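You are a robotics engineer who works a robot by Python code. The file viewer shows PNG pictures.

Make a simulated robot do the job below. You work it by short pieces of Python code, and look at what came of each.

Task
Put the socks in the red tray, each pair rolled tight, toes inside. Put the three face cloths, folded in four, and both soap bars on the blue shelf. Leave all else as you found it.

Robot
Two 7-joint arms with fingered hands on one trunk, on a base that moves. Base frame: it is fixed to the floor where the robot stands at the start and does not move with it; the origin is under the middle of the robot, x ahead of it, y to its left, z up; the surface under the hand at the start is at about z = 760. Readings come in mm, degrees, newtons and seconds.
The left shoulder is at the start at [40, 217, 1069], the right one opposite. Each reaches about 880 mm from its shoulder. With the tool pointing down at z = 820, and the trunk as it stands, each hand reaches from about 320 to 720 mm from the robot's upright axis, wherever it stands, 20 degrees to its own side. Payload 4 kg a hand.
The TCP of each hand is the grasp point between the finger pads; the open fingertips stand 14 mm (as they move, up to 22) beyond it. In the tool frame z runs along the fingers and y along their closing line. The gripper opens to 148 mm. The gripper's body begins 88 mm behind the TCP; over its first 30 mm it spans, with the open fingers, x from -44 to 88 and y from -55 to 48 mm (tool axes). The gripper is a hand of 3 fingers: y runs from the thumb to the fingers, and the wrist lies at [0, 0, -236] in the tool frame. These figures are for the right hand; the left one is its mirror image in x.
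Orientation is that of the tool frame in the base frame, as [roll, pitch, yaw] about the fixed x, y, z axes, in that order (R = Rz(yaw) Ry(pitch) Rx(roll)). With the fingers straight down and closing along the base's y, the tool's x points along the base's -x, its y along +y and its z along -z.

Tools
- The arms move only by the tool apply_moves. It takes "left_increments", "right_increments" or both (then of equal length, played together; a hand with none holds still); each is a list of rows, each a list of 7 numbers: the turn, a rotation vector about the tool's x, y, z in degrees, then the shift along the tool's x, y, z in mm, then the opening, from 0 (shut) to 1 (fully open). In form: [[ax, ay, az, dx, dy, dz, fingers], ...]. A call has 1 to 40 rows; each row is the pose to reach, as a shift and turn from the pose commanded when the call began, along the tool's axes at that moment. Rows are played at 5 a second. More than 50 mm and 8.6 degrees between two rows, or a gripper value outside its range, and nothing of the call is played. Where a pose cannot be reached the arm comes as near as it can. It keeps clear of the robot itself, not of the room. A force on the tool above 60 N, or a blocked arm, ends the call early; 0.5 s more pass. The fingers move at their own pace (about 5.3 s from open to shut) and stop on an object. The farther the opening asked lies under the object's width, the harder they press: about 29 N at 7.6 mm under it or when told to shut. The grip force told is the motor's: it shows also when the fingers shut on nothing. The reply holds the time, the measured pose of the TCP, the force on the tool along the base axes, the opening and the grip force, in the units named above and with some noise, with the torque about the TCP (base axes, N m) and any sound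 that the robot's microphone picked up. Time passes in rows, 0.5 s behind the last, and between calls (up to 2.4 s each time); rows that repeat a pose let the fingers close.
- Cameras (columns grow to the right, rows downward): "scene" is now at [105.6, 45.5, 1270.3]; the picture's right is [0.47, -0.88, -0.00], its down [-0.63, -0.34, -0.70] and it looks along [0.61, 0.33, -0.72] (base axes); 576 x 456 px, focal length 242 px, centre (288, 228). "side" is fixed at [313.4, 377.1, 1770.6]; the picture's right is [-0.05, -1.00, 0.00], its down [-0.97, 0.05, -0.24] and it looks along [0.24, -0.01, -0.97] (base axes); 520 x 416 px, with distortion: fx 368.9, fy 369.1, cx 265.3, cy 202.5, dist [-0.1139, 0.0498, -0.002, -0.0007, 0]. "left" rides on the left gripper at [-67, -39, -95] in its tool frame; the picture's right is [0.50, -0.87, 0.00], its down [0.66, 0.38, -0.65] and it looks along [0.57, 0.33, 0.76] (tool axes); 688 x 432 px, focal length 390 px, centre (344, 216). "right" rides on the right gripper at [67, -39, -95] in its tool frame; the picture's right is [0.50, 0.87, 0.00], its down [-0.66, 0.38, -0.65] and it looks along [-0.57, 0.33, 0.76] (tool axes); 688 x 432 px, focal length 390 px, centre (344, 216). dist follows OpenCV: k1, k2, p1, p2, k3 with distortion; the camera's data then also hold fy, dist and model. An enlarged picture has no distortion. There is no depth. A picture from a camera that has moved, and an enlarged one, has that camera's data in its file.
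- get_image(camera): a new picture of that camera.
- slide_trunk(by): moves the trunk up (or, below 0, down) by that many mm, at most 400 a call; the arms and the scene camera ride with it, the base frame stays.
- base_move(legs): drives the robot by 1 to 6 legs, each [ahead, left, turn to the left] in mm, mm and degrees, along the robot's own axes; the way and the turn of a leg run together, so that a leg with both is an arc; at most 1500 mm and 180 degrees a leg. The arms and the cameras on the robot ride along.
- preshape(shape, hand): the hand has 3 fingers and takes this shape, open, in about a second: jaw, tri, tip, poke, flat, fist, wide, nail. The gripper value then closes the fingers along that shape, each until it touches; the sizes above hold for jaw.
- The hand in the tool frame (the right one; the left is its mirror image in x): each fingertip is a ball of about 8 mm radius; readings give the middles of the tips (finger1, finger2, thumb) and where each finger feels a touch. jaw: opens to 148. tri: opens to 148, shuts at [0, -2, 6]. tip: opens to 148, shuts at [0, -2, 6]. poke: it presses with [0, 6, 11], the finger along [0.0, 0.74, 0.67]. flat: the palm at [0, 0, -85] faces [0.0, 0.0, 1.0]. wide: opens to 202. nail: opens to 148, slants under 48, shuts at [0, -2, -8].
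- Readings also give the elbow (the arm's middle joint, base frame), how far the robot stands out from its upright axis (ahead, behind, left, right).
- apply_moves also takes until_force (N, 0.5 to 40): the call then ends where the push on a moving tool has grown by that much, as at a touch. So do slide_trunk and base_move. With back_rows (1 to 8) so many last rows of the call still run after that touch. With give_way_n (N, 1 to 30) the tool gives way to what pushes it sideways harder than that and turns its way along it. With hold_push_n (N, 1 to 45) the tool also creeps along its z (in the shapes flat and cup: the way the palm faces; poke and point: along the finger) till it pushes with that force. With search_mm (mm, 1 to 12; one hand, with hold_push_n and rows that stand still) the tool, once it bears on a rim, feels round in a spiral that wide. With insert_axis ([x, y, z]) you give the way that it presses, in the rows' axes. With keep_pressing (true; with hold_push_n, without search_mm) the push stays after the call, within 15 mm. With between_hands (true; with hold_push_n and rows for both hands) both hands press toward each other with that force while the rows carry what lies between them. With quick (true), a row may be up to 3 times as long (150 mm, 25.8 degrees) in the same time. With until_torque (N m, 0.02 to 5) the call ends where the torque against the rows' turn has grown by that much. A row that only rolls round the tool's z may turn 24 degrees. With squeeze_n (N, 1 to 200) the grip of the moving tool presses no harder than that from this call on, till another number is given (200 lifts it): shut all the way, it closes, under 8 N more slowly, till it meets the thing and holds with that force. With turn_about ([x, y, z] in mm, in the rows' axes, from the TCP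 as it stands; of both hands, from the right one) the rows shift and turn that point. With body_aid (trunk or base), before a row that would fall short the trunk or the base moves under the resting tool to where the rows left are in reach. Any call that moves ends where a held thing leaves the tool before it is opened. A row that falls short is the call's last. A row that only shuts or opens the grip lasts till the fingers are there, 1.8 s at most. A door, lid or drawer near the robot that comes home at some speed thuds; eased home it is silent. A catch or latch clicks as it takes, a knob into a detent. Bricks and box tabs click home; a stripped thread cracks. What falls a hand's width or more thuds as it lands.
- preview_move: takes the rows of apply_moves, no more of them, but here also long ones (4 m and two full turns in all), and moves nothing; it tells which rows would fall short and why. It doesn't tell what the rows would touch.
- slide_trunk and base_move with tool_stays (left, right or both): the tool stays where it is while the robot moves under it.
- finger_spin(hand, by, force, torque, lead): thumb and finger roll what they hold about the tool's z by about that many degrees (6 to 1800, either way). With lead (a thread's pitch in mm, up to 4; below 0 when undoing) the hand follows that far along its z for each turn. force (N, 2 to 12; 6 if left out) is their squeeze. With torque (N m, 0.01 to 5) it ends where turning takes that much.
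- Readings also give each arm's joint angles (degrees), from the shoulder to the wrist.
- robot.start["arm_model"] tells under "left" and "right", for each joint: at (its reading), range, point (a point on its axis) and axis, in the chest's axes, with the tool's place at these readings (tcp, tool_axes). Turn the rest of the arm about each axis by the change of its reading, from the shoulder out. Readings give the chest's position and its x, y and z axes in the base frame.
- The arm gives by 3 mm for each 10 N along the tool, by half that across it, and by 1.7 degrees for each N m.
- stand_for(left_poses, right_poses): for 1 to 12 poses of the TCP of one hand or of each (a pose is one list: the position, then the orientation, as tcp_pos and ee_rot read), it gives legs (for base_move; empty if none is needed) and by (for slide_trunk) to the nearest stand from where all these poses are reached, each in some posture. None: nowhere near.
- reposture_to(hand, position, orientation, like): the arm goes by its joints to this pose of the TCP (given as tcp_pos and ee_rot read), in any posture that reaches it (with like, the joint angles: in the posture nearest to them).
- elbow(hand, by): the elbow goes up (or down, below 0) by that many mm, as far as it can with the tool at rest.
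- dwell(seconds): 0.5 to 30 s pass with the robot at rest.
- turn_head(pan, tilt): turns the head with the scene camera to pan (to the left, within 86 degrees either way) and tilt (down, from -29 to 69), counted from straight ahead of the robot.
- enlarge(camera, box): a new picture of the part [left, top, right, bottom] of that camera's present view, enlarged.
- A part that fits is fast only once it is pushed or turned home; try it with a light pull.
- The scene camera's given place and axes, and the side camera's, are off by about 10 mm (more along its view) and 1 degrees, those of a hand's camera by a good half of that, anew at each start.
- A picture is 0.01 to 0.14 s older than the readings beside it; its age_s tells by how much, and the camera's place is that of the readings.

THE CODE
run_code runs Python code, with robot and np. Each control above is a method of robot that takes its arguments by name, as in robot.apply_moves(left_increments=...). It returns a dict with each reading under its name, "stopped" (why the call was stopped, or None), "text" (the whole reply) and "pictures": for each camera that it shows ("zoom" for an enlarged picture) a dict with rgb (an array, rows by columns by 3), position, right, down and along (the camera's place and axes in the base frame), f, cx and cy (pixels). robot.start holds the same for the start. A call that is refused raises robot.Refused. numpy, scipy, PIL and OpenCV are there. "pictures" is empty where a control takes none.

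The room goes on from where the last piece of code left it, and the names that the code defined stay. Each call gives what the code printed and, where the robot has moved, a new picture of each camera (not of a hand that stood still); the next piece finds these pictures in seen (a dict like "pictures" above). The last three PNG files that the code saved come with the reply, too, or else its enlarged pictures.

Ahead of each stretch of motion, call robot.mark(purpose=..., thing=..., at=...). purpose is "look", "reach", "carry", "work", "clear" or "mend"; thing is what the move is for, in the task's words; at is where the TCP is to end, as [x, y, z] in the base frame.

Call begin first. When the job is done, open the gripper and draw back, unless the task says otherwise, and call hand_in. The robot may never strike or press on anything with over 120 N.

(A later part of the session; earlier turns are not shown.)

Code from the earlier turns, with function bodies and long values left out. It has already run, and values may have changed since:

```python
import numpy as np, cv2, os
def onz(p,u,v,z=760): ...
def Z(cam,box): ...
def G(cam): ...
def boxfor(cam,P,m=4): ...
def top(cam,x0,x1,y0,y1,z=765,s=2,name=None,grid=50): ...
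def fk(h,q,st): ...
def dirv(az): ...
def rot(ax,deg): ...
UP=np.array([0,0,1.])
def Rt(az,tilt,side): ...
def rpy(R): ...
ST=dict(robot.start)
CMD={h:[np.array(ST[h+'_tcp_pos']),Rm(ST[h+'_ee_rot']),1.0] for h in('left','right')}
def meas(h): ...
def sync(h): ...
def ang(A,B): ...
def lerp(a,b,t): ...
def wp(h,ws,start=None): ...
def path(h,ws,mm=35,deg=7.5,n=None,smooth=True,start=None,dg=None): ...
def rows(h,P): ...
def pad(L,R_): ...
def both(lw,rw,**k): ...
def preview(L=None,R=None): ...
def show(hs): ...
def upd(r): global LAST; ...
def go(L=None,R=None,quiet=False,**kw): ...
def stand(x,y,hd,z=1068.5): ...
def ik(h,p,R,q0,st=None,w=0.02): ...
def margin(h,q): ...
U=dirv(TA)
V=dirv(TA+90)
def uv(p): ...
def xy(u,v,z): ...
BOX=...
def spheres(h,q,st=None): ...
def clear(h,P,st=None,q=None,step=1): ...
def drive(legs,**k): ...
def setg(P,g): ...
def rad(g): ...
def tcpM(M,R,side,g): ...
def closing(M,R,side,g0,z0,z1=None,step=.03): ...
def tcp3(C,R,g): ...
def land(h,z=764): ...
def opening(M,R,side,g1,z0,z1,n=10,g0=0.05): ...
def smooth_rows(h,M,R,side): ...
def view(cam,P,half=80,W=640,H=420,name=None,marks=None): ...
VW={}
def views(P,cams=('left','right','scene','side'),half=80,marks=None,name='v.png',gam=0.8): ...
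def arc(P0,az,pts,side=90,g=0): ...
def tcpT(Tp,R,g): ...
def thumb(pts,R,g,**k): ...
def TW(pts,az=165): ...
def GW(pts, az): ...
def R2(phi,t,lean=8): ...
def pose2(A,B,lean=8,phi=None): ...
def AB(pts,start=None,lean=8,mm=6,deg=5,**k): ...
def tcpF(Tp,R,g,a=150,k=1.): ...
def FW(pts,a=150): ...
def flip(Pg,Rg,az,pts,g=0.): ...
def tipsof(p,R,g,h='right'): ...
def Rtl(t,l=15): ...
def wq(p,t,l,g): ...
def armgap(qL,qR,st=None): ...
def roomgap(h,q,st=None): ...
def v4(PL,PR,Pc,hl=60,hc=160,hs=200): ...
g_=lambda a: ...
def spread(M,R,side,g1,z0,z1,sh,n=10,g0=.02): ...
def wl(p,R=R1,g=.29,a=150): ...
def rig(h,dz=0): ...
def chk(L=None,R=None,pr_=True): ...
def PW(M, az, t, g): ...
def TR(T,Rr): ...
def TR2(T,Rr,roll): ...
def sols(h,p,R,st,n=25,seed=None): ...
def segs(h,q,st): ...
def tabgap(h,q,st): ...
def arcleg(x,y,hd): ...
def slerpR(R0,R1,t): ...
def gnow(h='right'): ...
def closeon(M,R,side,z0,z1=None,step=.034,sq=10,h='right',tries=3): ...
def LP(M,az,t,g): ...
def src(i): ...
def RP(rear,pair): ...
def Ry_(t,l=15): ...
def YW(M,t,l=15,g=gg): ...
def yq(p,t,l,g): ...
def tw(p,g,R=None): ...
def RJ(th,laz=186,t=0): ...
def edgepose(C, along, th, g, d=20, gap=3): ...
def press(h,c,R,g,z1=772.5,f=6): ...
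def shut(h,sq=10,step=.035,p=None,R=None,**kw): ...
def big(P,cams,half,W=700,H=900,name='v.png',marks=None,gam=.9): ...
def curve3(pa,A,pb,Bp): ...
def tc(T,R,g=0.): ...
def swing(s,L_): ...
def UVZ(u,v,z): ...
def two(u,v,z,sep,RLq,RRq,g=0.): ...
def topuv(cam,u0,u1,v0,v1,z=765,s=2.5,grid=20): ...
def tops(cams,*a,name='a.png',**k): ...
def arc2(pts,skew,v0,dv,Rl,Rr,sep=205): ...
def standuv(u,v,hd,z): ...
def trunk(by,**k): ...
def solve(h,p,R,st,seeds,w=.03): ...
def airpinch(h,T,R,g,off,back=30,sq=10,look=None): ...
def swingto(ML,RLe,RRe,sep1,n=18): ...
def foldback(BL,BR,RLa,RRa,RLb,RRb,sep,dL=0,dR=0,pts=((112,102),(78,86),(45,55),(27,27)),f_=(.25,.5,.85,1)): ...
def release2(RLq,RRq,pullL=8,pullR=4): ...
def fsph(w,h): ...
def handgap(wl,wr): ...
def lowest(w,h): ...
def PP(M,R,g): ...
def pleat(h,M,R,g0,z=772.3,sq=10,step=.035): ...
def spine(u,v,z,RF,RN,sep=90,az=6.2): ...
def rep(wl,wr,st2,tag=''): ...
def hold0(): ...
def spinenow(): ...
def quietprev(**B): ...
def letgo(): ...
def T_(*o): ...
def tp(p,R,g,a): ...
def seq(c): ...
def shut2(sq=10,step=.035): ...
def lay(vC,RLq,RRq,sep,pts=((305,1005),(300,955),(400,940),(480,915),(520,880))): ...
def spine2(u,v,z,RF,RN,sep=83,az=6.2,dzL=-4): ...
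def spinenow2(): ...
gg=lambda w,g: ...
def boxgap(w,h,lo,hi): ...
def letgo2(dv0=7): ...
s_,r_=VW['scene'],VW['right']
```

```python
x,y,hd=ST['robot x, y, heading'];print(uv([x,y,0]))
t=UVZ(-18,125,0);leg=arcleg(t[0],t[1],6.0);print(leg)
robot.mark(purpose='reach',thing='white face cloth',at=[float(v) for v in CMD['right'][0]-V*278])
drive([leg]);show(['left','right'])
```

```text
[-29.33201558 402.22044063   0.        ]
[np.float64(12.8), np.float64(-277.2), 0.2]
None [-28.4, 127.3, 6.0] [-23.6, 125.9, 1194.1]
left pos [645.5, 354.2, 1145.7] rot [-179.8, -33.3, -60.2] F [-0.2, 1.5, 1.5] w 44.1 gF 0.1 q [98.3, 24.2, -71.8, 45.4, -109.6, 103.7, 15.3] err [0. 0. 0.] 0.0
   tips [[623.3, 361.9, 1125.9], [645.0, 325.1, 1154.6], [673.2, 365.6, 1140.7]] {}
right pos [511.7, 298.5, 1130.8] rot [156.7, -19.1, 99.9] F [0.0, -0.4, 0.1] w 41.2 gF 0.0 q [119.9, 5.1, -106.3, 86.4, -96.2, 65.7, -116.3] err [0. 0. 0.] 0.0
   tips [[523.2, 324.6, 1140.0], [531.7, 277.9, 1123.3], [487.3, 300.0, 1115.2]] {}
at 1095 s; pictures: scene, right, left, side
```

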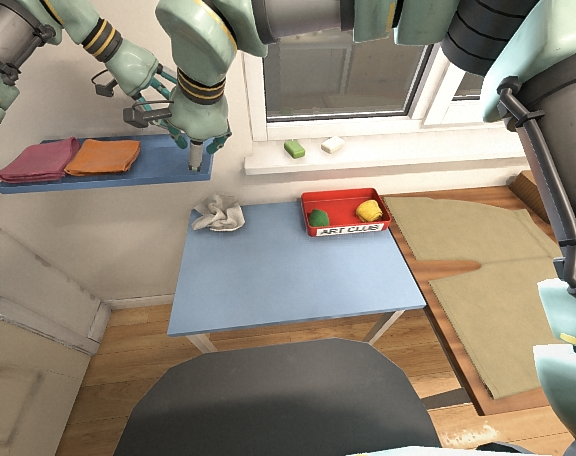

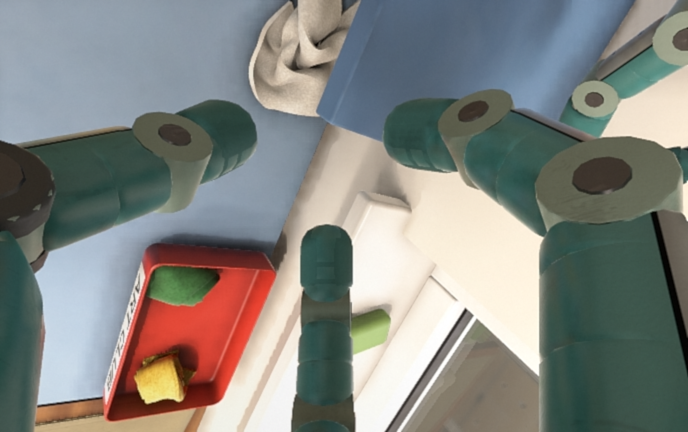

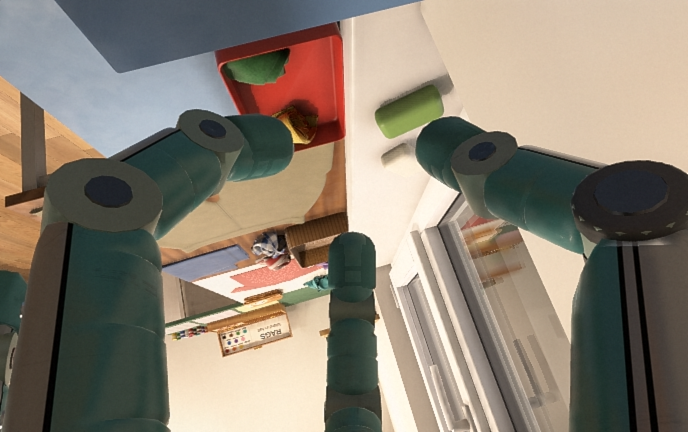

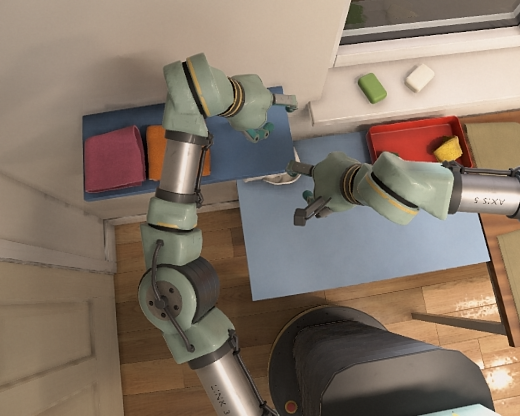

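```python
print(BOX)
st0=standuv(-14.5,129.6,6.0,1069)
print(ST['chest position'],st0['chest position'])
```

```text
{'shelf': ([592, 244, 1012], [800, 708, 1038]), 'wall': ([792, 190, 0], [900, 1500, 2500]), 'wall2': ([792, -1500, 0], [900, 190, 940]), 'sill': ([735, -900, 905], [900, 205, 945]), 'window': ([880, -900, 900], [990, 205, 2500]), 'leftwall': ([-1500, 1045, 0], [900, 1300, 2500])}
[-23.6, 125.9, 1194.1] [ -20.84248563  131.79193299 1069.        ]
at 1095 s; pictures: none, as the robot has not moved
```

```python
st0=dict(ST);st0['chest position']=list(np.array(ST['chest position'])-UP*125)
def lowtips(T,R,g=0.):  # midpoint of the two lowest tips at T
    t=tipsof(np.zeros(3),R,max(g,.0));i=np.argsort(t[:,2])[:2];return (np.array(T,float)-t[i].mean(0),R,g)
seed=[105,32,-123,124,-122,51,30]
for la,t in((235,22),(235,28),(235,34),(225,28),(245,28),(245,34),(215,30)):
    R=RJ(la-180,la,t);w=lowtips(UVZ(664,231,771),R)
    q,e=ik('right',w[0],R,seed,st0);print(la,t,round(e,1),q.round(),roomgap('right',q,st0),lowest(w,'right'))
```

```text
235 22 0.1 [  86.  -13. -103.   27.  -96.   70.  -31.] (-11, 'cam', 'sill') 762.5
235 28 0.1 [  87.   -5. -104.   43.  -97.   58.  -17.] (-4, 'cam', 'sill') 762.5
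235 34 0.0 [  86.    0. -105.   53. -100.   49.   -7.] (4, 'cam', 'sill') 762.5
225 28 0.0 [  88.   -5. -108.   47. -102.   57.    1.] (6, 'cam', 'sill') 762.5
245 28 0.1 [  85.   -6. -100.   36.  -93.   63.  -38.] (-11, 'cam', 'sill') 762.5
245 34 0.1 [ 84.  -0. -99.  47. -94.  54. -30.] (-5, 'cam', 'sill') 762.5
215 30 0.0 [  90.   -5. -112.   53. -109.   55.   22.] (14, 'wrist', 'shelf') 762.5
at 1095 s; pictures: none, as the robot has not moved
```

```python
seed=[105,10,-110,60,-100,60,-120]
for la,t in((235,28),(235,34),(225,28),(225,34),(215,32),(245,34)):
    R=RJ(la-60,la,t);w=lowtips(UVZ(664,231,771),R)
    q,e=ik('right',w[0],R,seed,st0);print(la,t,round(e,1),q.round(),roomgap('right',q,st0),[(uv(c).round(),s) for c,s in fsph(w,'right')[-2:-1]])
```

```text
235 28 0.0 [  87.   -5. -107.   43.  -94.   57. -137.] (31, 'wrist', 'shelf') [(array([600., 273., 892.]), 26)]
235 34 0.0 [  87.    0. -107.   53.  -98.   48. -127.] (52, 'wrist', 'shelf') [(array([592., 264., 891.]), 26)]
225 28 0.0 [  89.   -5. -110.   47.  -99.   56. -119.] (19, 'wrist', 'shelf') [(array([608., 284., 892.]), 26)]
225 34 0.0 [  89.   -1. -110.   57. -107.   47. -106.] (40, 'wrist', 'shelf') [(array([598., 276., 891.]), 26)]
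215 32 0.0 [  90.   -4. -113.   56. -112.   52.  -94.] (21, 'wrist', 'shelf') [(array([611., 289., 891.]), 26)]
245 34 0.0 [  85.   -0. -101.   47.  -91.   53. -150.] (57, 'palm', 'sill') [(array([587., 251., 891.]), 26)]
at 1095 s; pictures: none, as the robot has not moved
```

```python
RD=RJ(175,235,33);RLw=RJ(355,130,18)
lw=[(UVZ(560,310,1135),slerpR(CMD['left'][1],RLw,.3),.32),(UVZ(470,325,1085),slerpR(CMD['left'][1],RLw,.7),.34),(UVZ(430,330,1000),RLw,.36)]
rw=[(UVZ(525,190,1110),slerpR(CMD['right'][1],RD,.3),.2),(UVZ(535,150,1050),slerpR(CMD['right'][1],RD,.7),.1),(UVZ(565,150,990),RD,.0)]
B=both(lw,rw,mm=28,dg=.036);print(len(B['L']),quietprev(**B));g1,g2=chk(**B)
if g1>30 and g2>25 and quietprev(**B)=='ok':
    robot.mark(purpose='reach',thing='white face cloth',at=[float(v) for v in UVZ(565,150,865)])
    r=go(**B,quiet=True);trunk(-125);show(['left','right'])
```

```text
12 ok
arms (89, 'palm', 'cam', 4) room (99, '', '', 'left', 0) qL [  84.   57.  -76.  123. -121.   97.   26.] qR [ 104.   20. -112.   96. -110.   50. -100.]
None [-25.7, 127.2, 1069.6]
left pos [391.4, 375.9, 876.3] rot [-167.1, -12.6, -96.2] F [0.0, 1.0, 0.7] w 51.6 gF 0.0 q [84.9, 56.4, -76.5, 123.7, -120.8, 97.9, 26.4] err [0. 0. 0.] 0.0
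   tips [[379.2, 403.5, 861.0], [373.8, 346.2, 872.8], [426.1, 372.7, 877.7]] {}
right pos [545.1, 211.9, 866.9] rot [161.8, -28.1, 89.7] F [0.2, -0.9, -0.1] w 0.0 gF 2.1 q [104.6, 20.2, -112.2, 97.3, -110.1, 49.4, -98.8] err [0. 0. 0.] 0.0
   tips [[550.0, 220.5, 865.0], [551.0, 209.0, 858.9], [539.2, 215.9, 859.7]] {}
at 1101 s; pictures: scene, right, left, side
```

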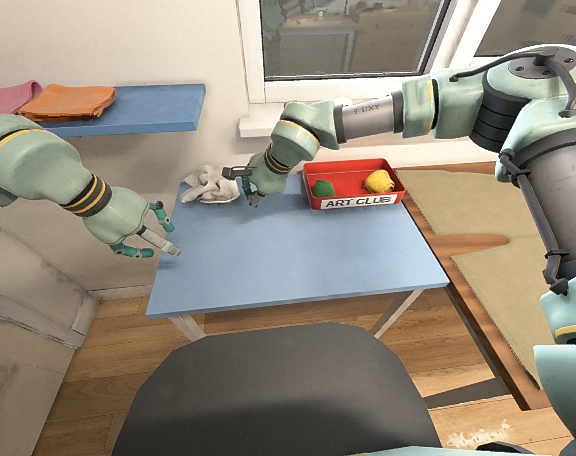

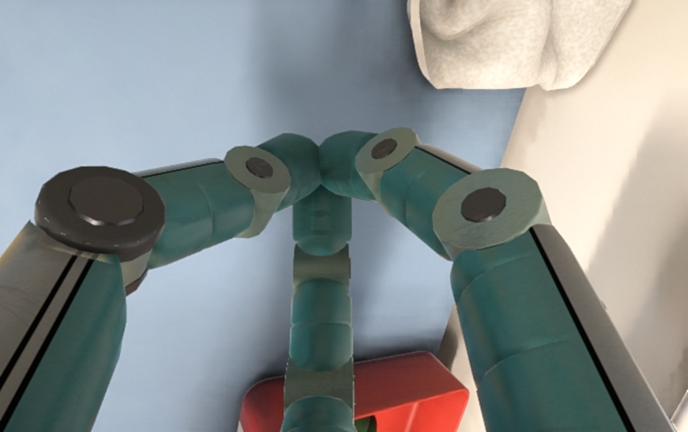

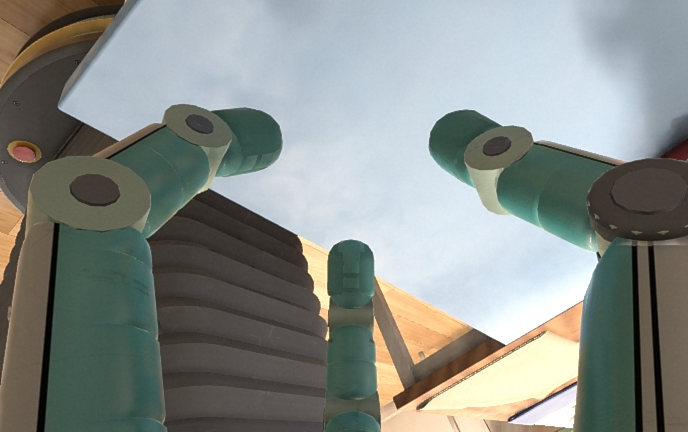

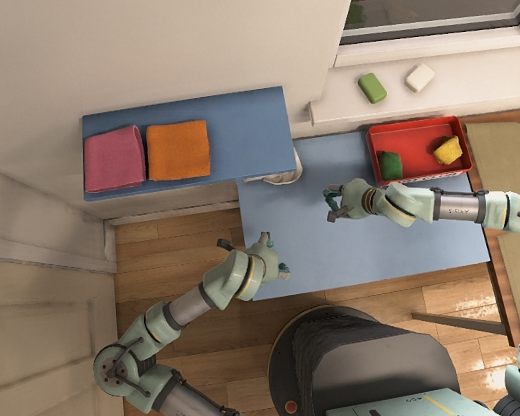

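```python
hold=CMD['right'];CMD['right'][2]=0.;CMD['left'][2]=.36
P=path('right',[lowtips(UVZ(630,203,832),RD),lowtips(UVZ(661,228,802),RD)],mm=18)
g1,g2=chk(R=P+[lowtips(UVZ(663,230,770),RD)]);print(quietprev(R=P))
if g2>25:
    robot.mark(purpose='reach',thing='white face cloth',at=[float(v) for v in lowtips(UVZ(663,230,771),RD)[0]])
    r=go(R=P)
    views(UVZ(670,235,775),cams=('right','scene','side'),half=80,marks=[UVZ(663,230,766)])
```

```text
arms (109, 'palm', 'cam', 1) room (43, 'cam', 'shelf', 'right', 4) qL [  85.   56.  -76.  124. -121.   98.   26.] qR [  87.   -1. -108.   52.  -96.   48. -129.]
ok
["right joints allow a turn about the tool's z of: [320.0, -40.0]"]
t 1103.0
right pos [632.4, 297.6, 808.4] rot [162.2, -28.0, 89.6] F [0.1, -0.6, 1.2] w 0.0 gF 2.7 q [91.8, 1.6, -108.2, 57.3, -95.6, 50.1, -126.2] err [-0.2 -0.5 -0.8] 0.3
   tips [[637.2, 306.2, 806.5], [638.2, 294.7, 800.3], [626.5, 301.6, 801.2]] {}
at 1103 s; pictures: scene, right, side, v.png
```

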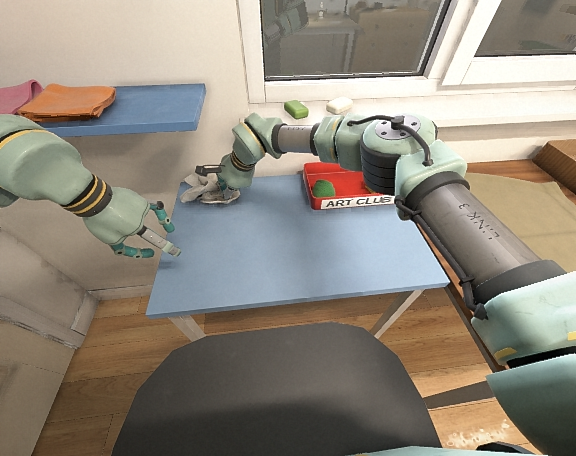

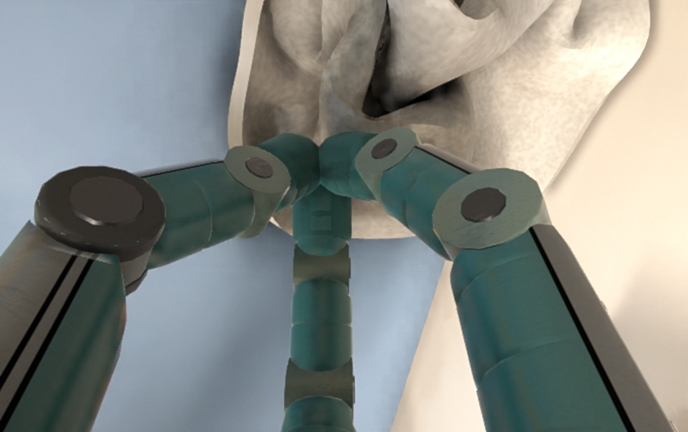

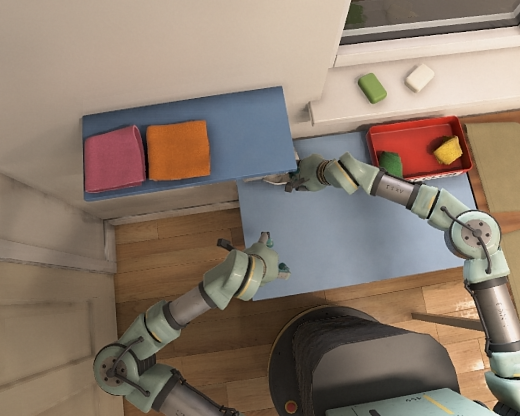

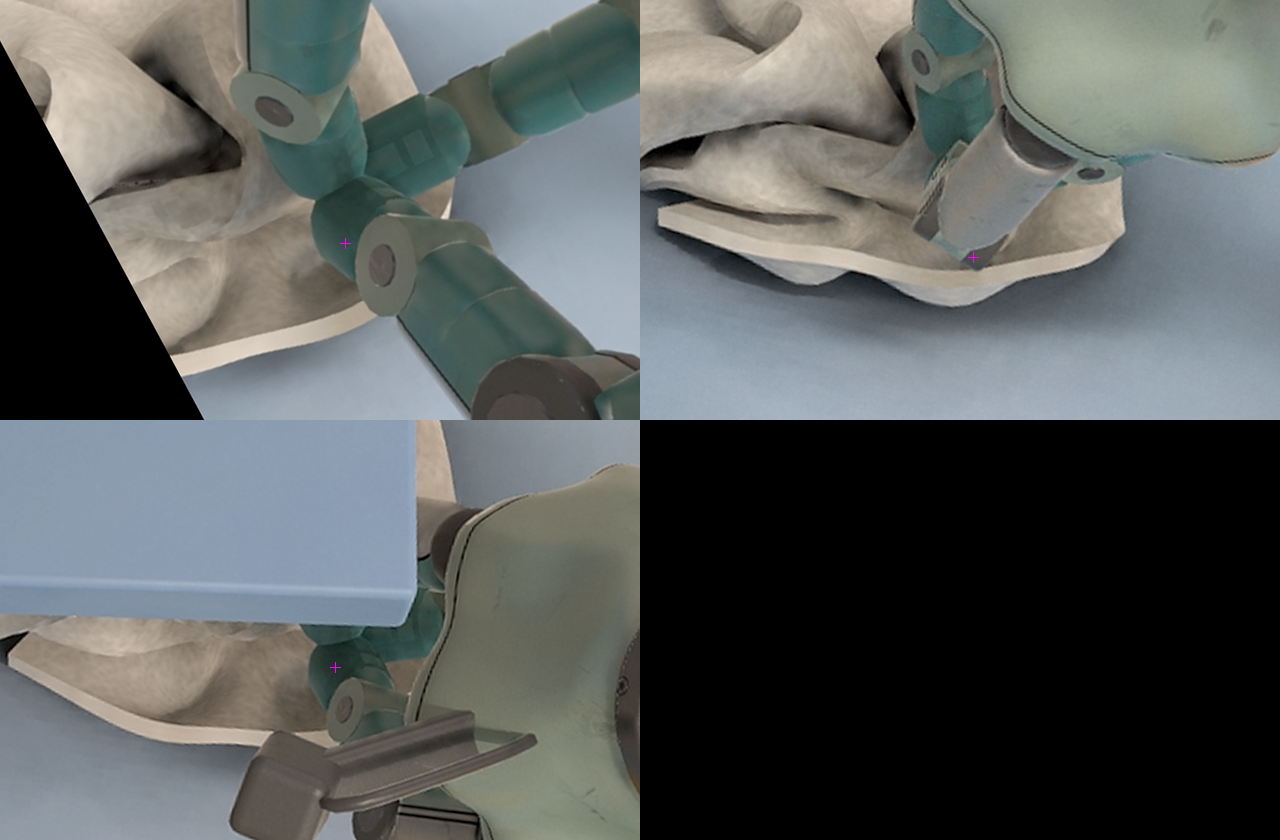

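```python
P=path('right',[lowtips(UVZ(660,227,769.5),RD)],mm=5)
r=go(R=P,until_force=4);CMD['right'][2]=0.
views(UVZ(670,235,775),cams=('right','scene'),half=80)
```

```text
["right joints allow a turn about the tool's z of: [320.0, -40.0]", "stopped in row 7 (right hand): the force on the tool changed by as much as was asked; the commanded pose now lies on the row's line, as far along as the tool got"]
STOPPED stopped in row 7 (right hand): the force on the tool changed by as much as was asked; the commanded pose now lies on the row's line, as far along as the tool got off: []
t 1105.3
right pos [631.9, 297.4, 779.0] rot [162.2, -28.0, 89.6] F [-0.4, -1.2, 3.7] w 0.0 gF 9.6 q [88.7, 1.0, -108.7, 55.7, -96.5, 47.8, -126.0] err [-0.2 -0.4  1. ] 0.0
   tips [[636.9, 304.8, 777.1], [637.2, 295.7, 772.8], [626.6, 301.5, 771.6]] {}
at 1105 s; pictures: scene, right, side, v.png
```

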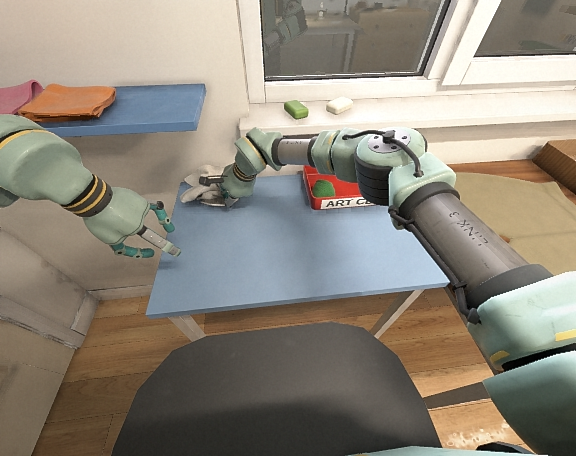

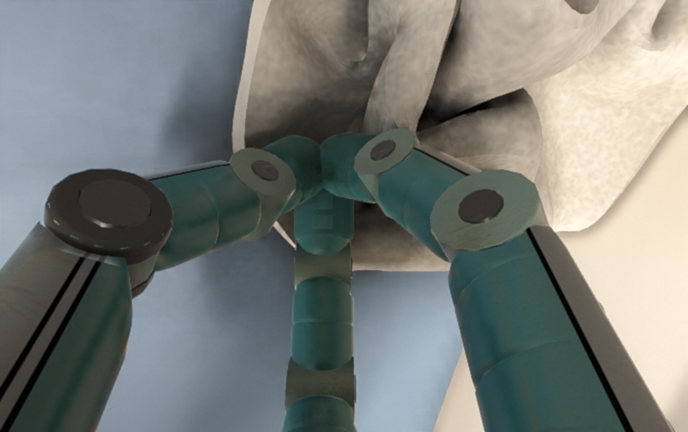

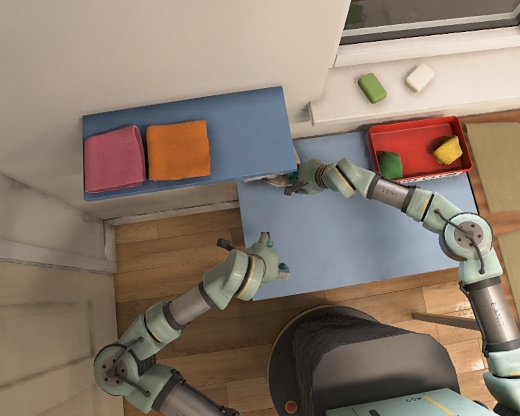

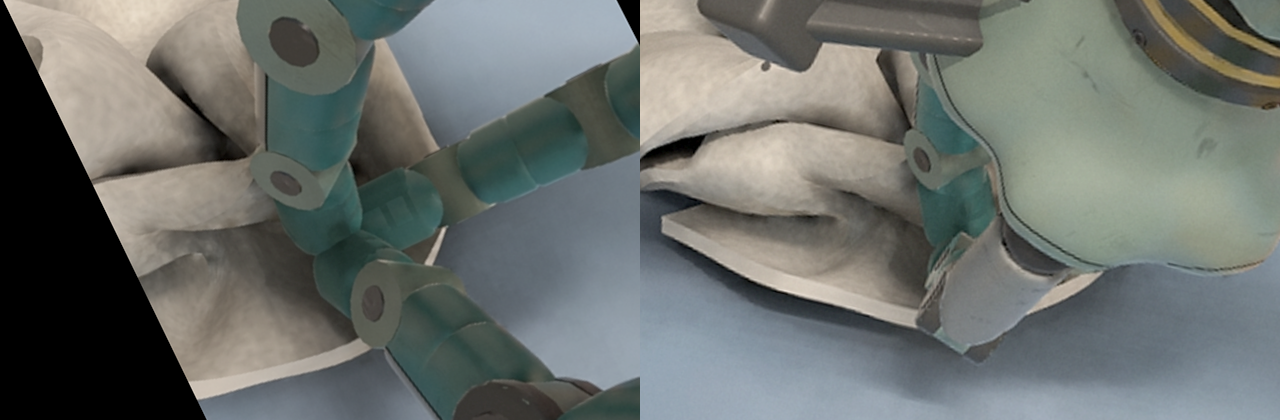

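```python
z0=CMD['right'][0][2]-lowtips(UVZ(660,227,771),RD)[0][2]+771;print(z0)
P=path('right',[lowtips(UVZ(585,160,z0-.2),RD),lowtips(UVZ(490,122,z0-.2),RD),lowtips(UVZ(392,110,z0),RD)],mm=16)
ok=quietprev(R=P);print(ok);g1,g2=chk(R=P)
if ok=='ok' and g1>30 and g2>25:
    robot.mark(purpose='work',thing='white face cloth',at=[float(v) for v in P[-1][0]])
    r=go(R=P)
    tops(('scene','side'),320,720,-80,320,name='a.png')
```

```text
770.7592850815363
ok
arms (132, 'palm', 'cam', 6) room (58, 'palm', 'table', 'right', 0) qL [  85.   56.  -76.  124. -121.   98.   26.] qR [  92.   29. -115.  134. -157.   67.  -66.]
["right joints allow a turn about the tool's z of: [270.0, -130.0]"]
t 1109.5
right pos [376.5, 150.8, 778.7] rot [162.0, -28.6, 89.5] F [1.3, -0.1, 3.6] w 0.0 gF 9.6 q [94.6, 29.3, -116.3, 135.8, -157.5, 66.6, -63.4] err [-1.4 -1.   0.7] 0.5
   tips [[381.5, 158.2, 776.9], [382.3, 148.9, 772.1], [372.9, 154.9, 771.7]] {}
at 1110 s; pictures: scene, right, side, a.png
```

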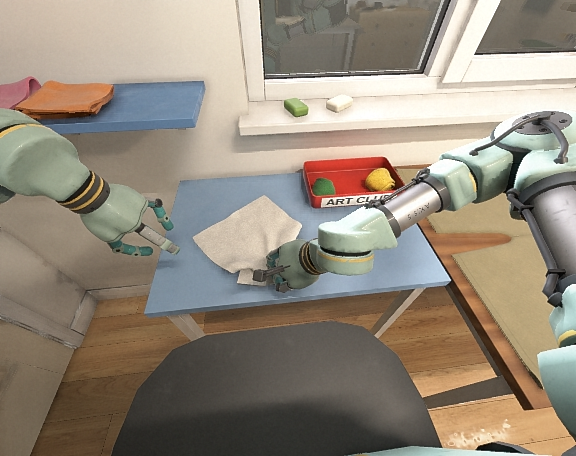

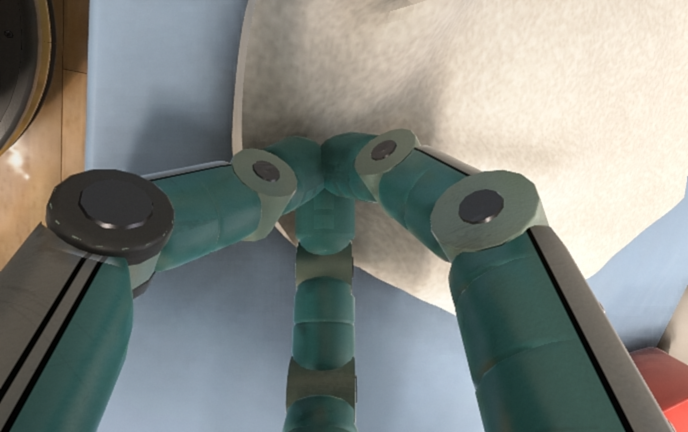

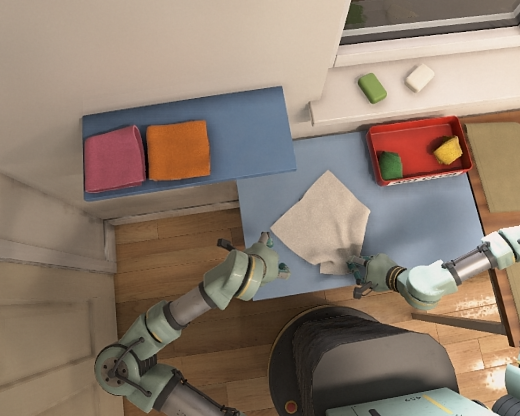

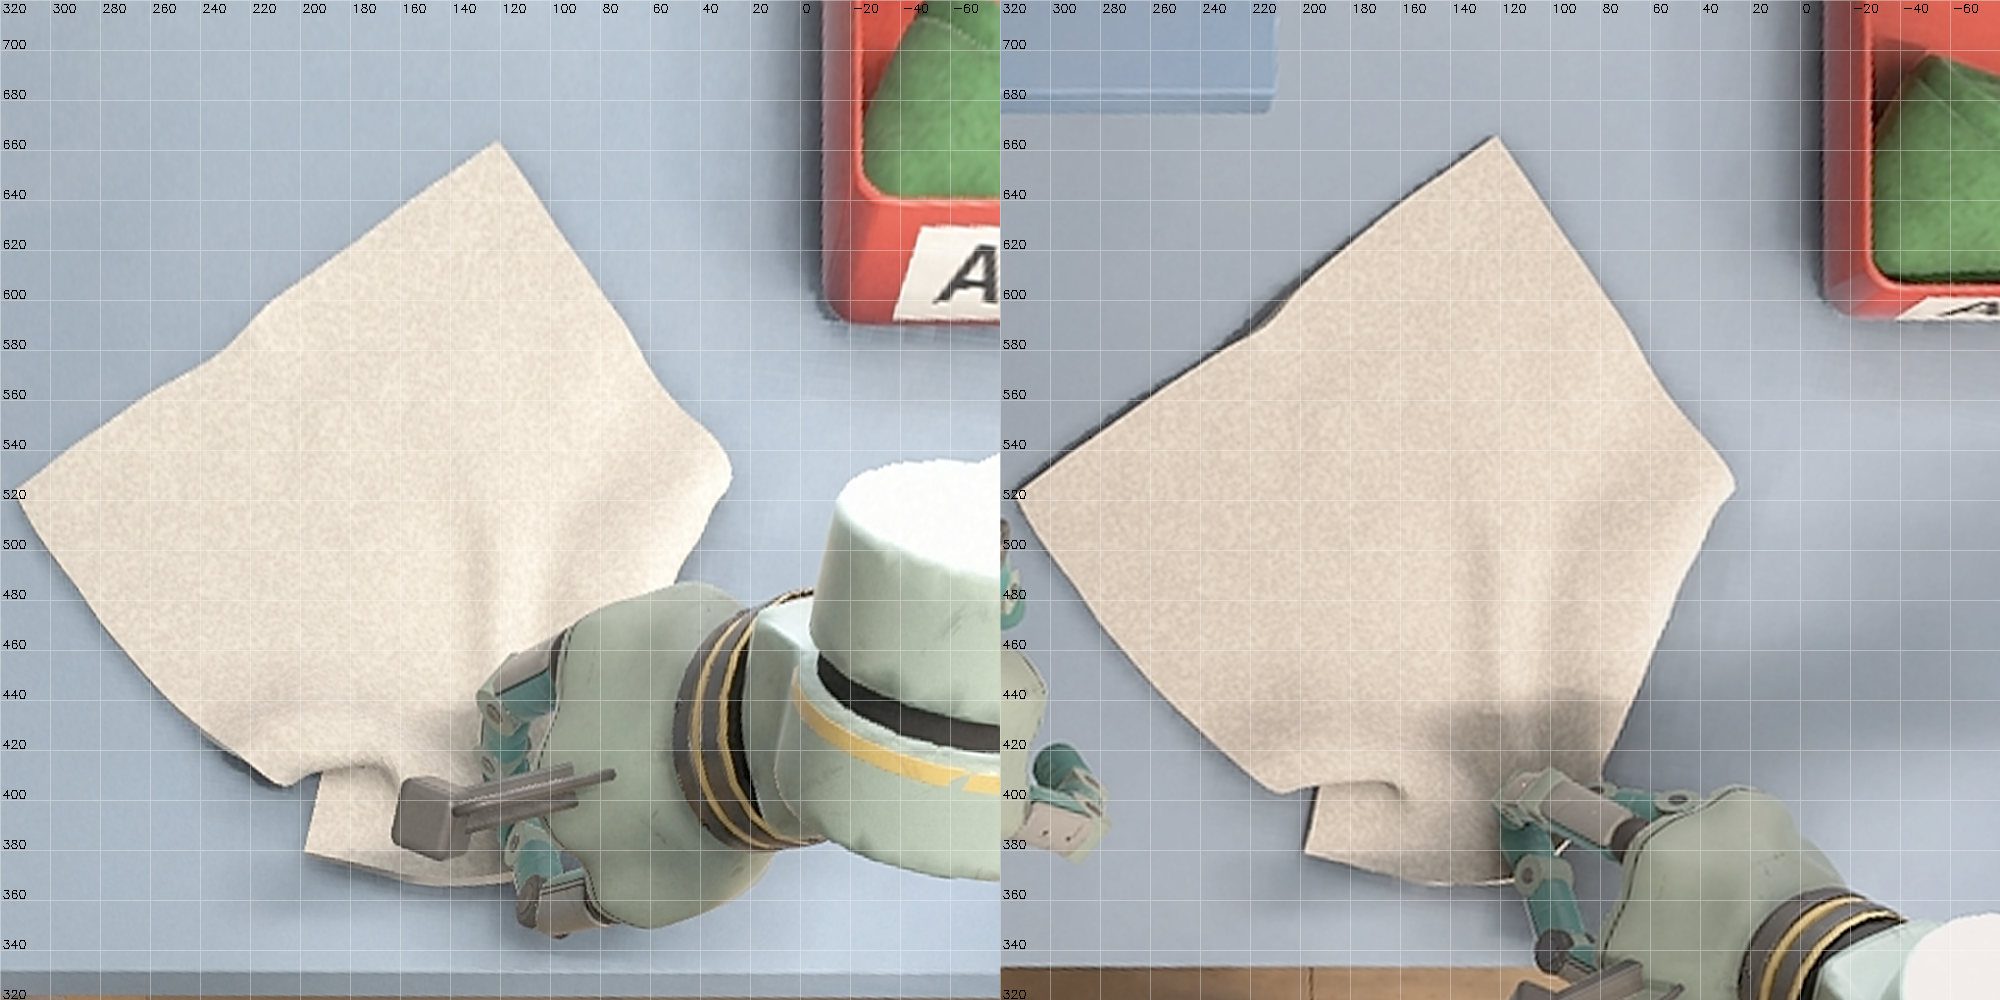

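```python
RD2=RJ(200,260,33)
P=path('right',[lowtips(UVZ(348,58,z0),RD2)],mm=14,deg=5)
ok=quietprev(R=P);print(ok,len(P));g1,g2=chk(R=P)
if ok=='ok' and g1>30 and g2>25:
    robot.mark(purpose='work',thing='white face cloth',at=[float(v) for v in P[-1][0]])
    r=go(R=P)
    tops(('scene','side'),290,690,-80,320,name='a.png')
```

```text
ok 5
arms (187, 'palm', 'cam', 0) room (58, 'palm', 'table', 'right', 0) qL [  86.   56.  -76.  123. -120.   99.   26.] qR [ 104.   40. -130.  137. -139.   38.  -90.]
["right joints allow a turn about the tool's z of: [340.0, -110.0]"]
t 1111.1
right pos [337.9, 94.4, 779.0] rot [161.8, -28.5, 114.5] F [0.1, 0.2, 3.2] w 0.0 gF 9.6 q [99.7, 43.1, -124.1, 138.2, -138.2, 43.1, -95.4] err [-1.8 -0.9  1. ] 0.4
   tips [[339.3, 103.2, 777.2], [344.0, 95.1, 772.4], [332.9, 96.6, 771.9]] {}
at 1112 s; pictures: scene, right, side, a.png
```

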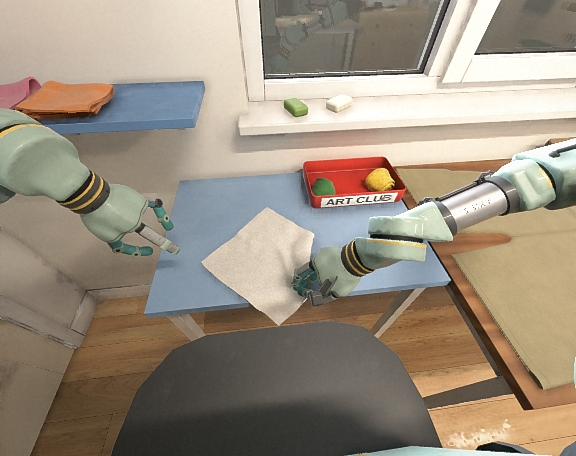

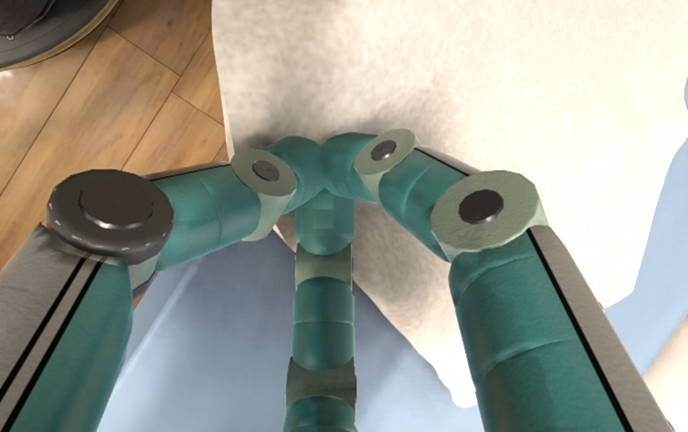

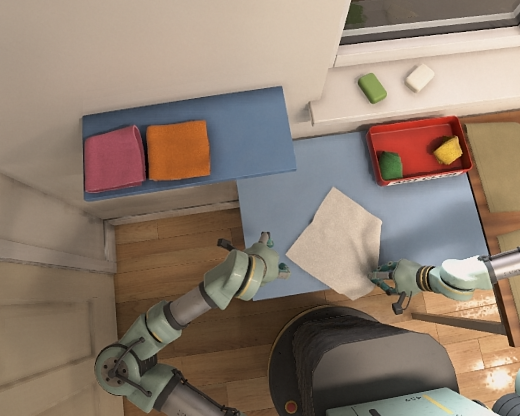

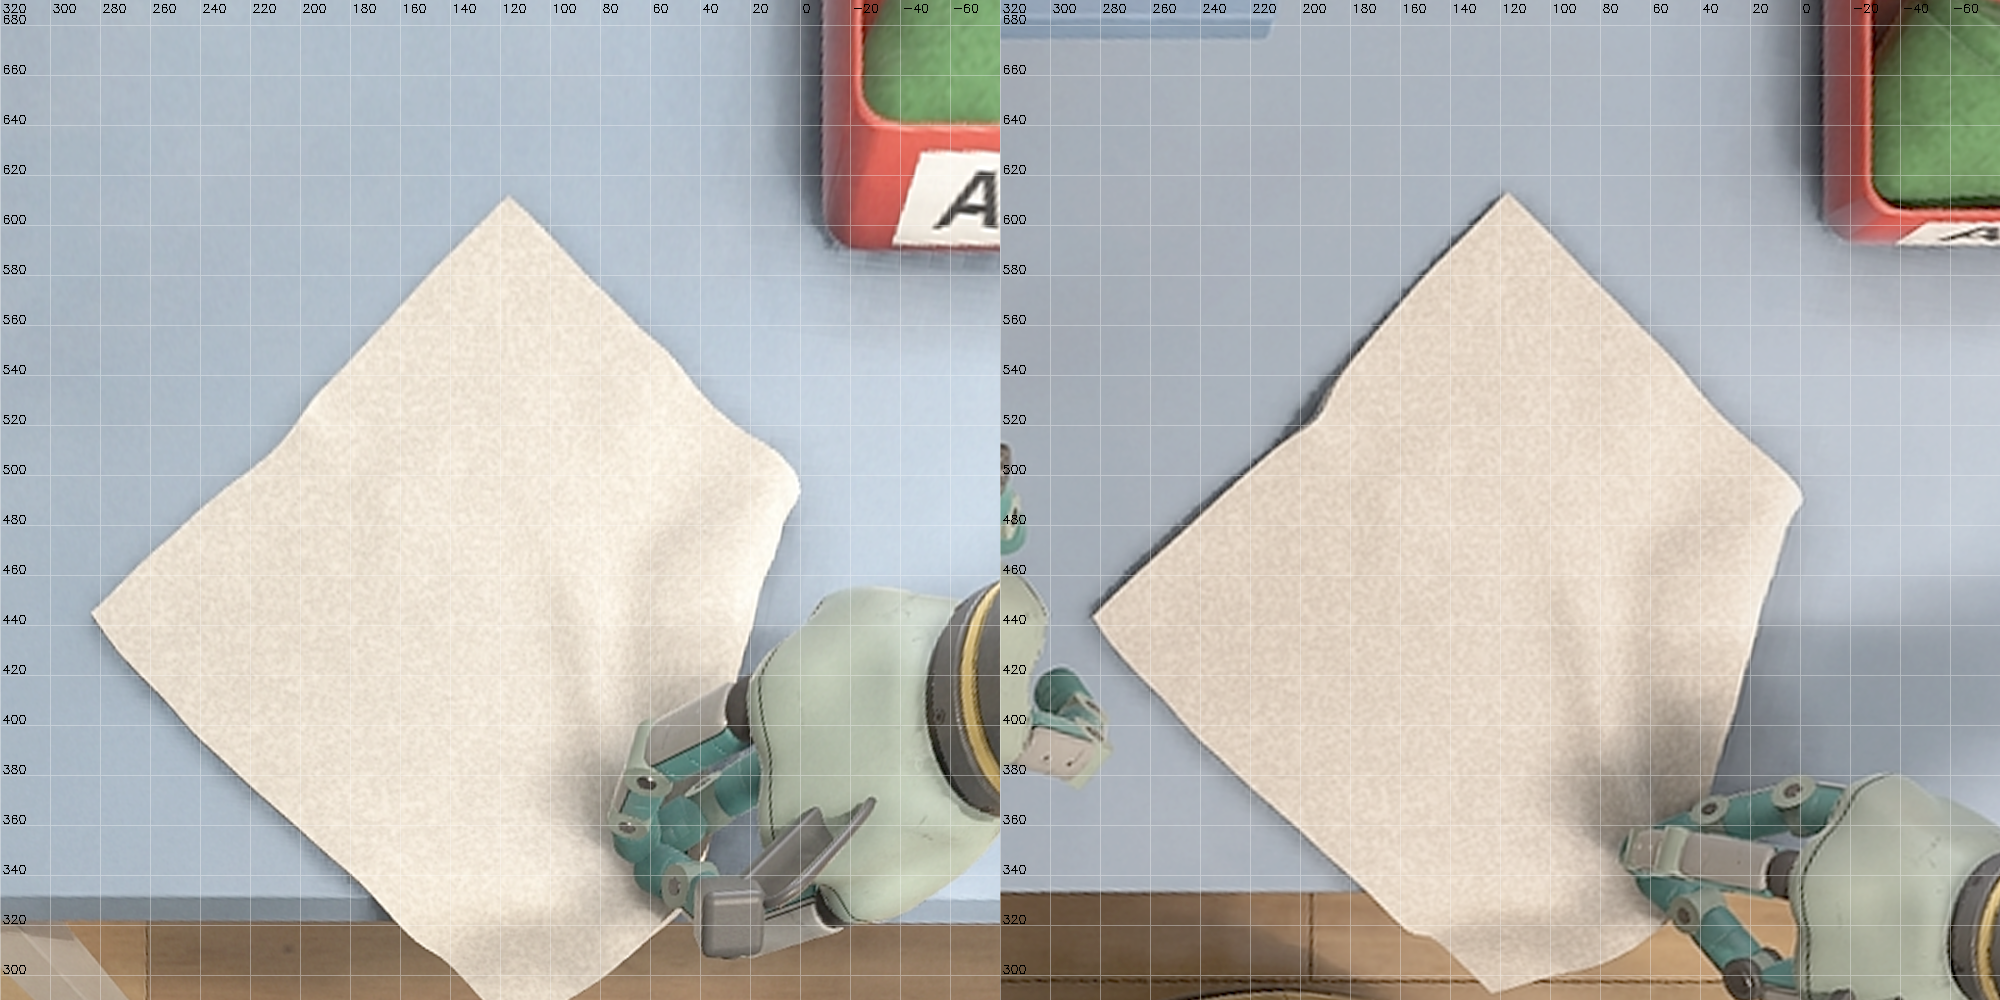

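```python
W1=UVZ(444,283,765);W3=UVZ(612,117,765);gS=.36;thi=231.2
RLp=RJ(351.2);RRp=RJ(111.2)
cL=edgepose(W1,320.2,thi,gS);cR=edgepose(W3,141.8,thi,gS);print(uv(cL),uv(cR),np.linalg.norm(cL-cR))
p0=CMD['right'][0];Rr=CMD['right'][1]
rw=[(p0+UP*30+U*6,Rr,.03),(UVZ(470,85,835),RJ(155,255,16),.2),(cR+UP*812,RRp,gS)]
lw=[(cL*.5+CMD['left'][0]*[.5,.5,0]+UP*850,slerpR(CMD['left'][1],RLp,.5),gS),(cL+UP*812,RLp,gS)]
B=both(lw,rw,mm=24,deg=8,dg=.036);print(len(B['L']),quietprev(**B));chk(**B)
chk(L=B['L']+[(cL+UP*775,RLp,gS)],R=B['R']+[(cR+UP*775,RRp,gS)])
```

```text
[453.42425255 264.14428914   0.        ] [593.24163155 126.52435195   0.        ] 196.1839610675603
13 ok
arms (60, 'wrist', 'wrist', 12) room (50, 'wrist', 'shelf', 'right', 12) qL [  88.   34.  -90.  107. -127.  108.   23.] qR [ 100.   -3. -121.   49.  -87.   88.  -86.]
arms (60, 'wrist', 'wrist', 12) room (46, 'wrist2', 'shelf', 'left', 13) qL [  84.   34.  -91.  106. -129.  105.   25.] qR [  96.   -3. -121.   48.  -88.   85.  -84.]
at 1112 s; pictures: scene, side
```

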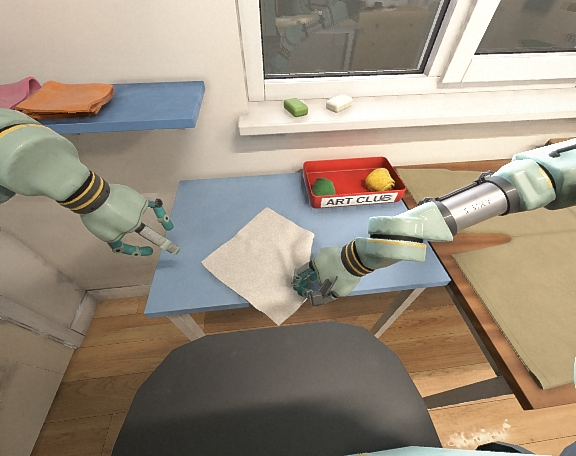

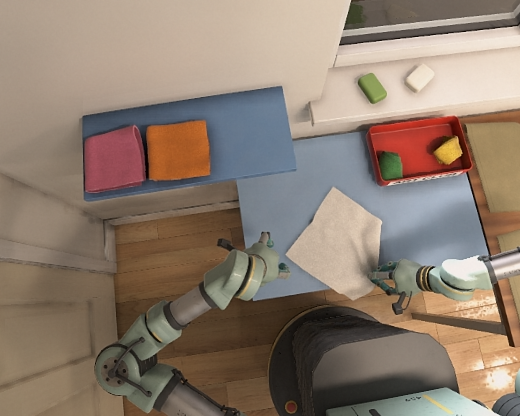

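```python
robot.mark(purpose='reach',thing='white face cloth',at=[float(v) for v in cR+UP*775])
r=go(**B)
pl,pr_,ps,pd=[G(c) for c in('left','right','scene','side')]
views(UVZ(530,200,765),cams=('left','right','scene','side'),half=150,marks=[W1,W3])
```

```text
["left joints allow a turn about the tool's z of: [200.0, -170.0]", "right joints allow a turn about the tool's z of: [260.0, -80.0]"]
t 1115.3
left pos [422.8, 311.8, 811.1] rot [-180.0, -0.1, -98.8] F [0.2, 0.1, 0.0] w 51.6 gF 0.1 q [88.1, 34.0, -89.9, 108.1, -127.0, 108.8, 24.3] err [ 0.6  0.2 -0.9] 0.1
   tips [[410.6, 342.8, 805.4], [402.2, 284.7, 804.4], [456.7, 306.7, 804.8]] {}
right pos [575.5, 188.7, 812.2] rot [-179.8, 0.0, 21.1] F [-0.1, 0.1, 0.7] w 52.8 gF 0.1 q [101.3, -1.4, -121.4, 53.2, -85.9, 86.2, -83.2] err [-0.6 -1.2  0.2] 0.2
   tips [[609.4, 184.2, 805.4], [554.1, 162.0, 806.6], [563.0, 220.6, 805.9]] {}
at 1115 s; pictures: scene, right, left, side, v.png
```

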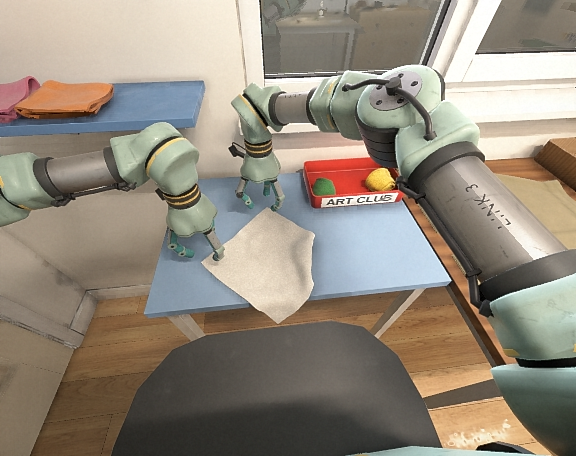

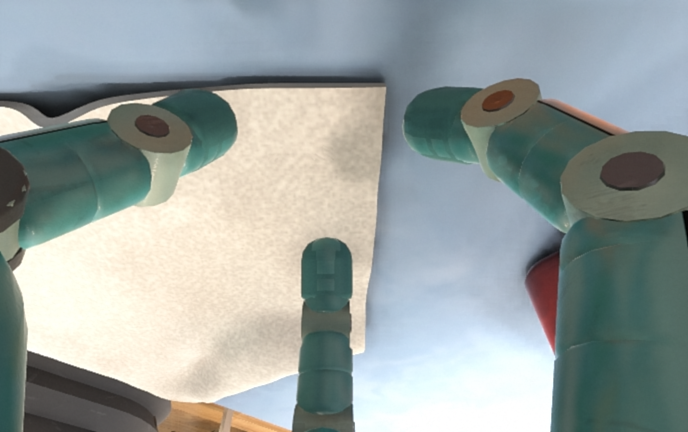

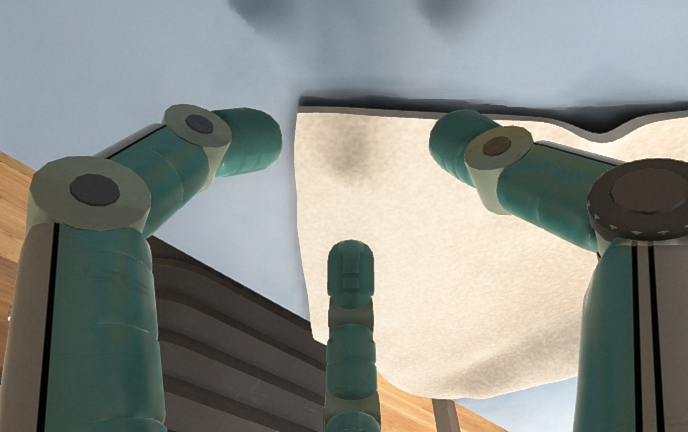

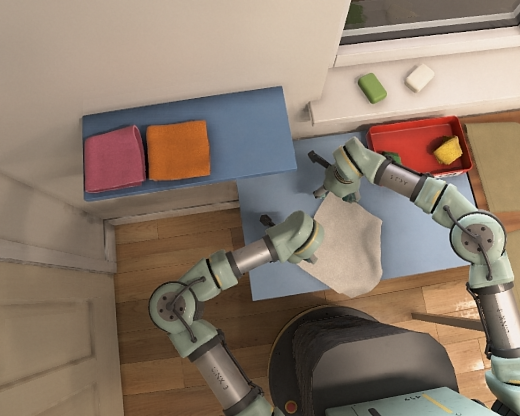

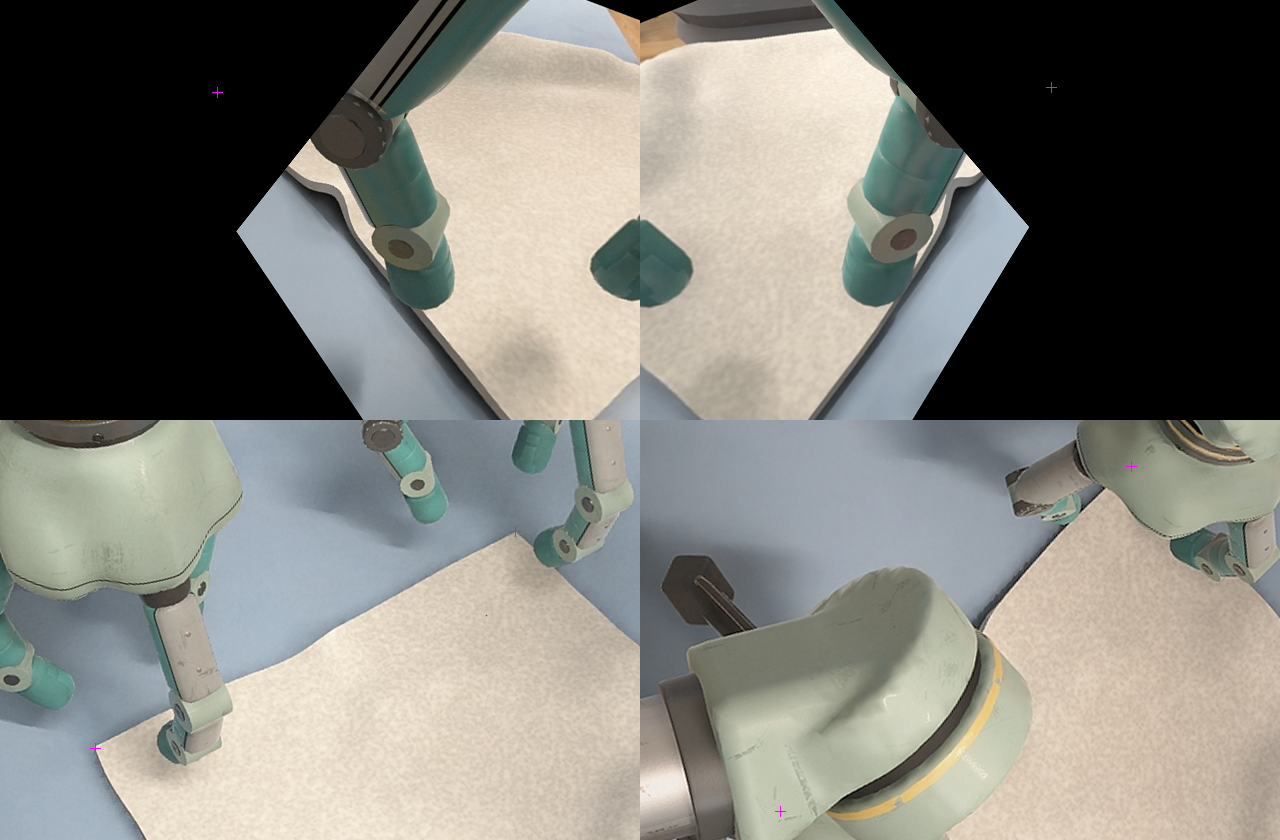

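```python
a=onz(pl,297,112,765);b=onz(pr_,386,87,765);print(uv(a).round(1),uv(b).round(1),uv(onz(pl,420,118,765)).round(1),uv(onz(pr_,245,88,765)).round(1))
W1=(W1+a)/2;W3=(W3+b)/2
cL=edgepose(W1,320.2,thi,gS);cR=edgepose(W3,141.8,thi,gS);print(uv(cL),uv(cR))
B=both([(cL+UP*790,RLp,gS),(cL+UP*775,RLp,gS)],[(cR+UP*790,RRp,gS),(cR+UP*774.6,RRp,gS)],mm=6,smooth=False)
r=go(**B,until_force=8)
```

```text
[444.5 284.5 765. ] [616.3 118.8 765. ] [476.9 248.3 765. ] [579.3 155.2 765. ]
[453.67226314 264.91772412   0.        ] [595.38372946 127.43863855   0.        ]
["left joints allow a turn about the tool's z of: [210.0, -170.0]", "right joints allow a turn about the tool's z of: [260.0, -80.0]"]
t 1117.5
left pos [422.2, 312.5, 776.3] rot [179.9, -0.3, -98.8] F [-0.8, 0.5, 5.6] w 52.5 gF 0.0 q [84.1, 34.0, -91.0, 107.2, -129.2, 105.5, 25.2] err [-0.2  0.1  1.3] 0.3
   tips [[410.0, 343.5, 770.6], [400.1, 286.7, 771.6], [456.1, 307.4, 769.9]] {}
right pos [576.9, 189.8, 776.7] rot [-179.8, 0.1, 21.1] F [-0.6, -0.7, 4.5] w 53.1 gF 0.1 q [97.2, -2.5, -121.9, 50.5, -86.8, 83.7, -83.0] err [-1.2 -1.2  2.1] 0.2
   tips [[610.8, 185.3, 769.9], [555.2, 163.1, 771.7], [564.4, 221.7, 770.4]] {}
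at 1117 s; pictures: scene, right, left, side
```

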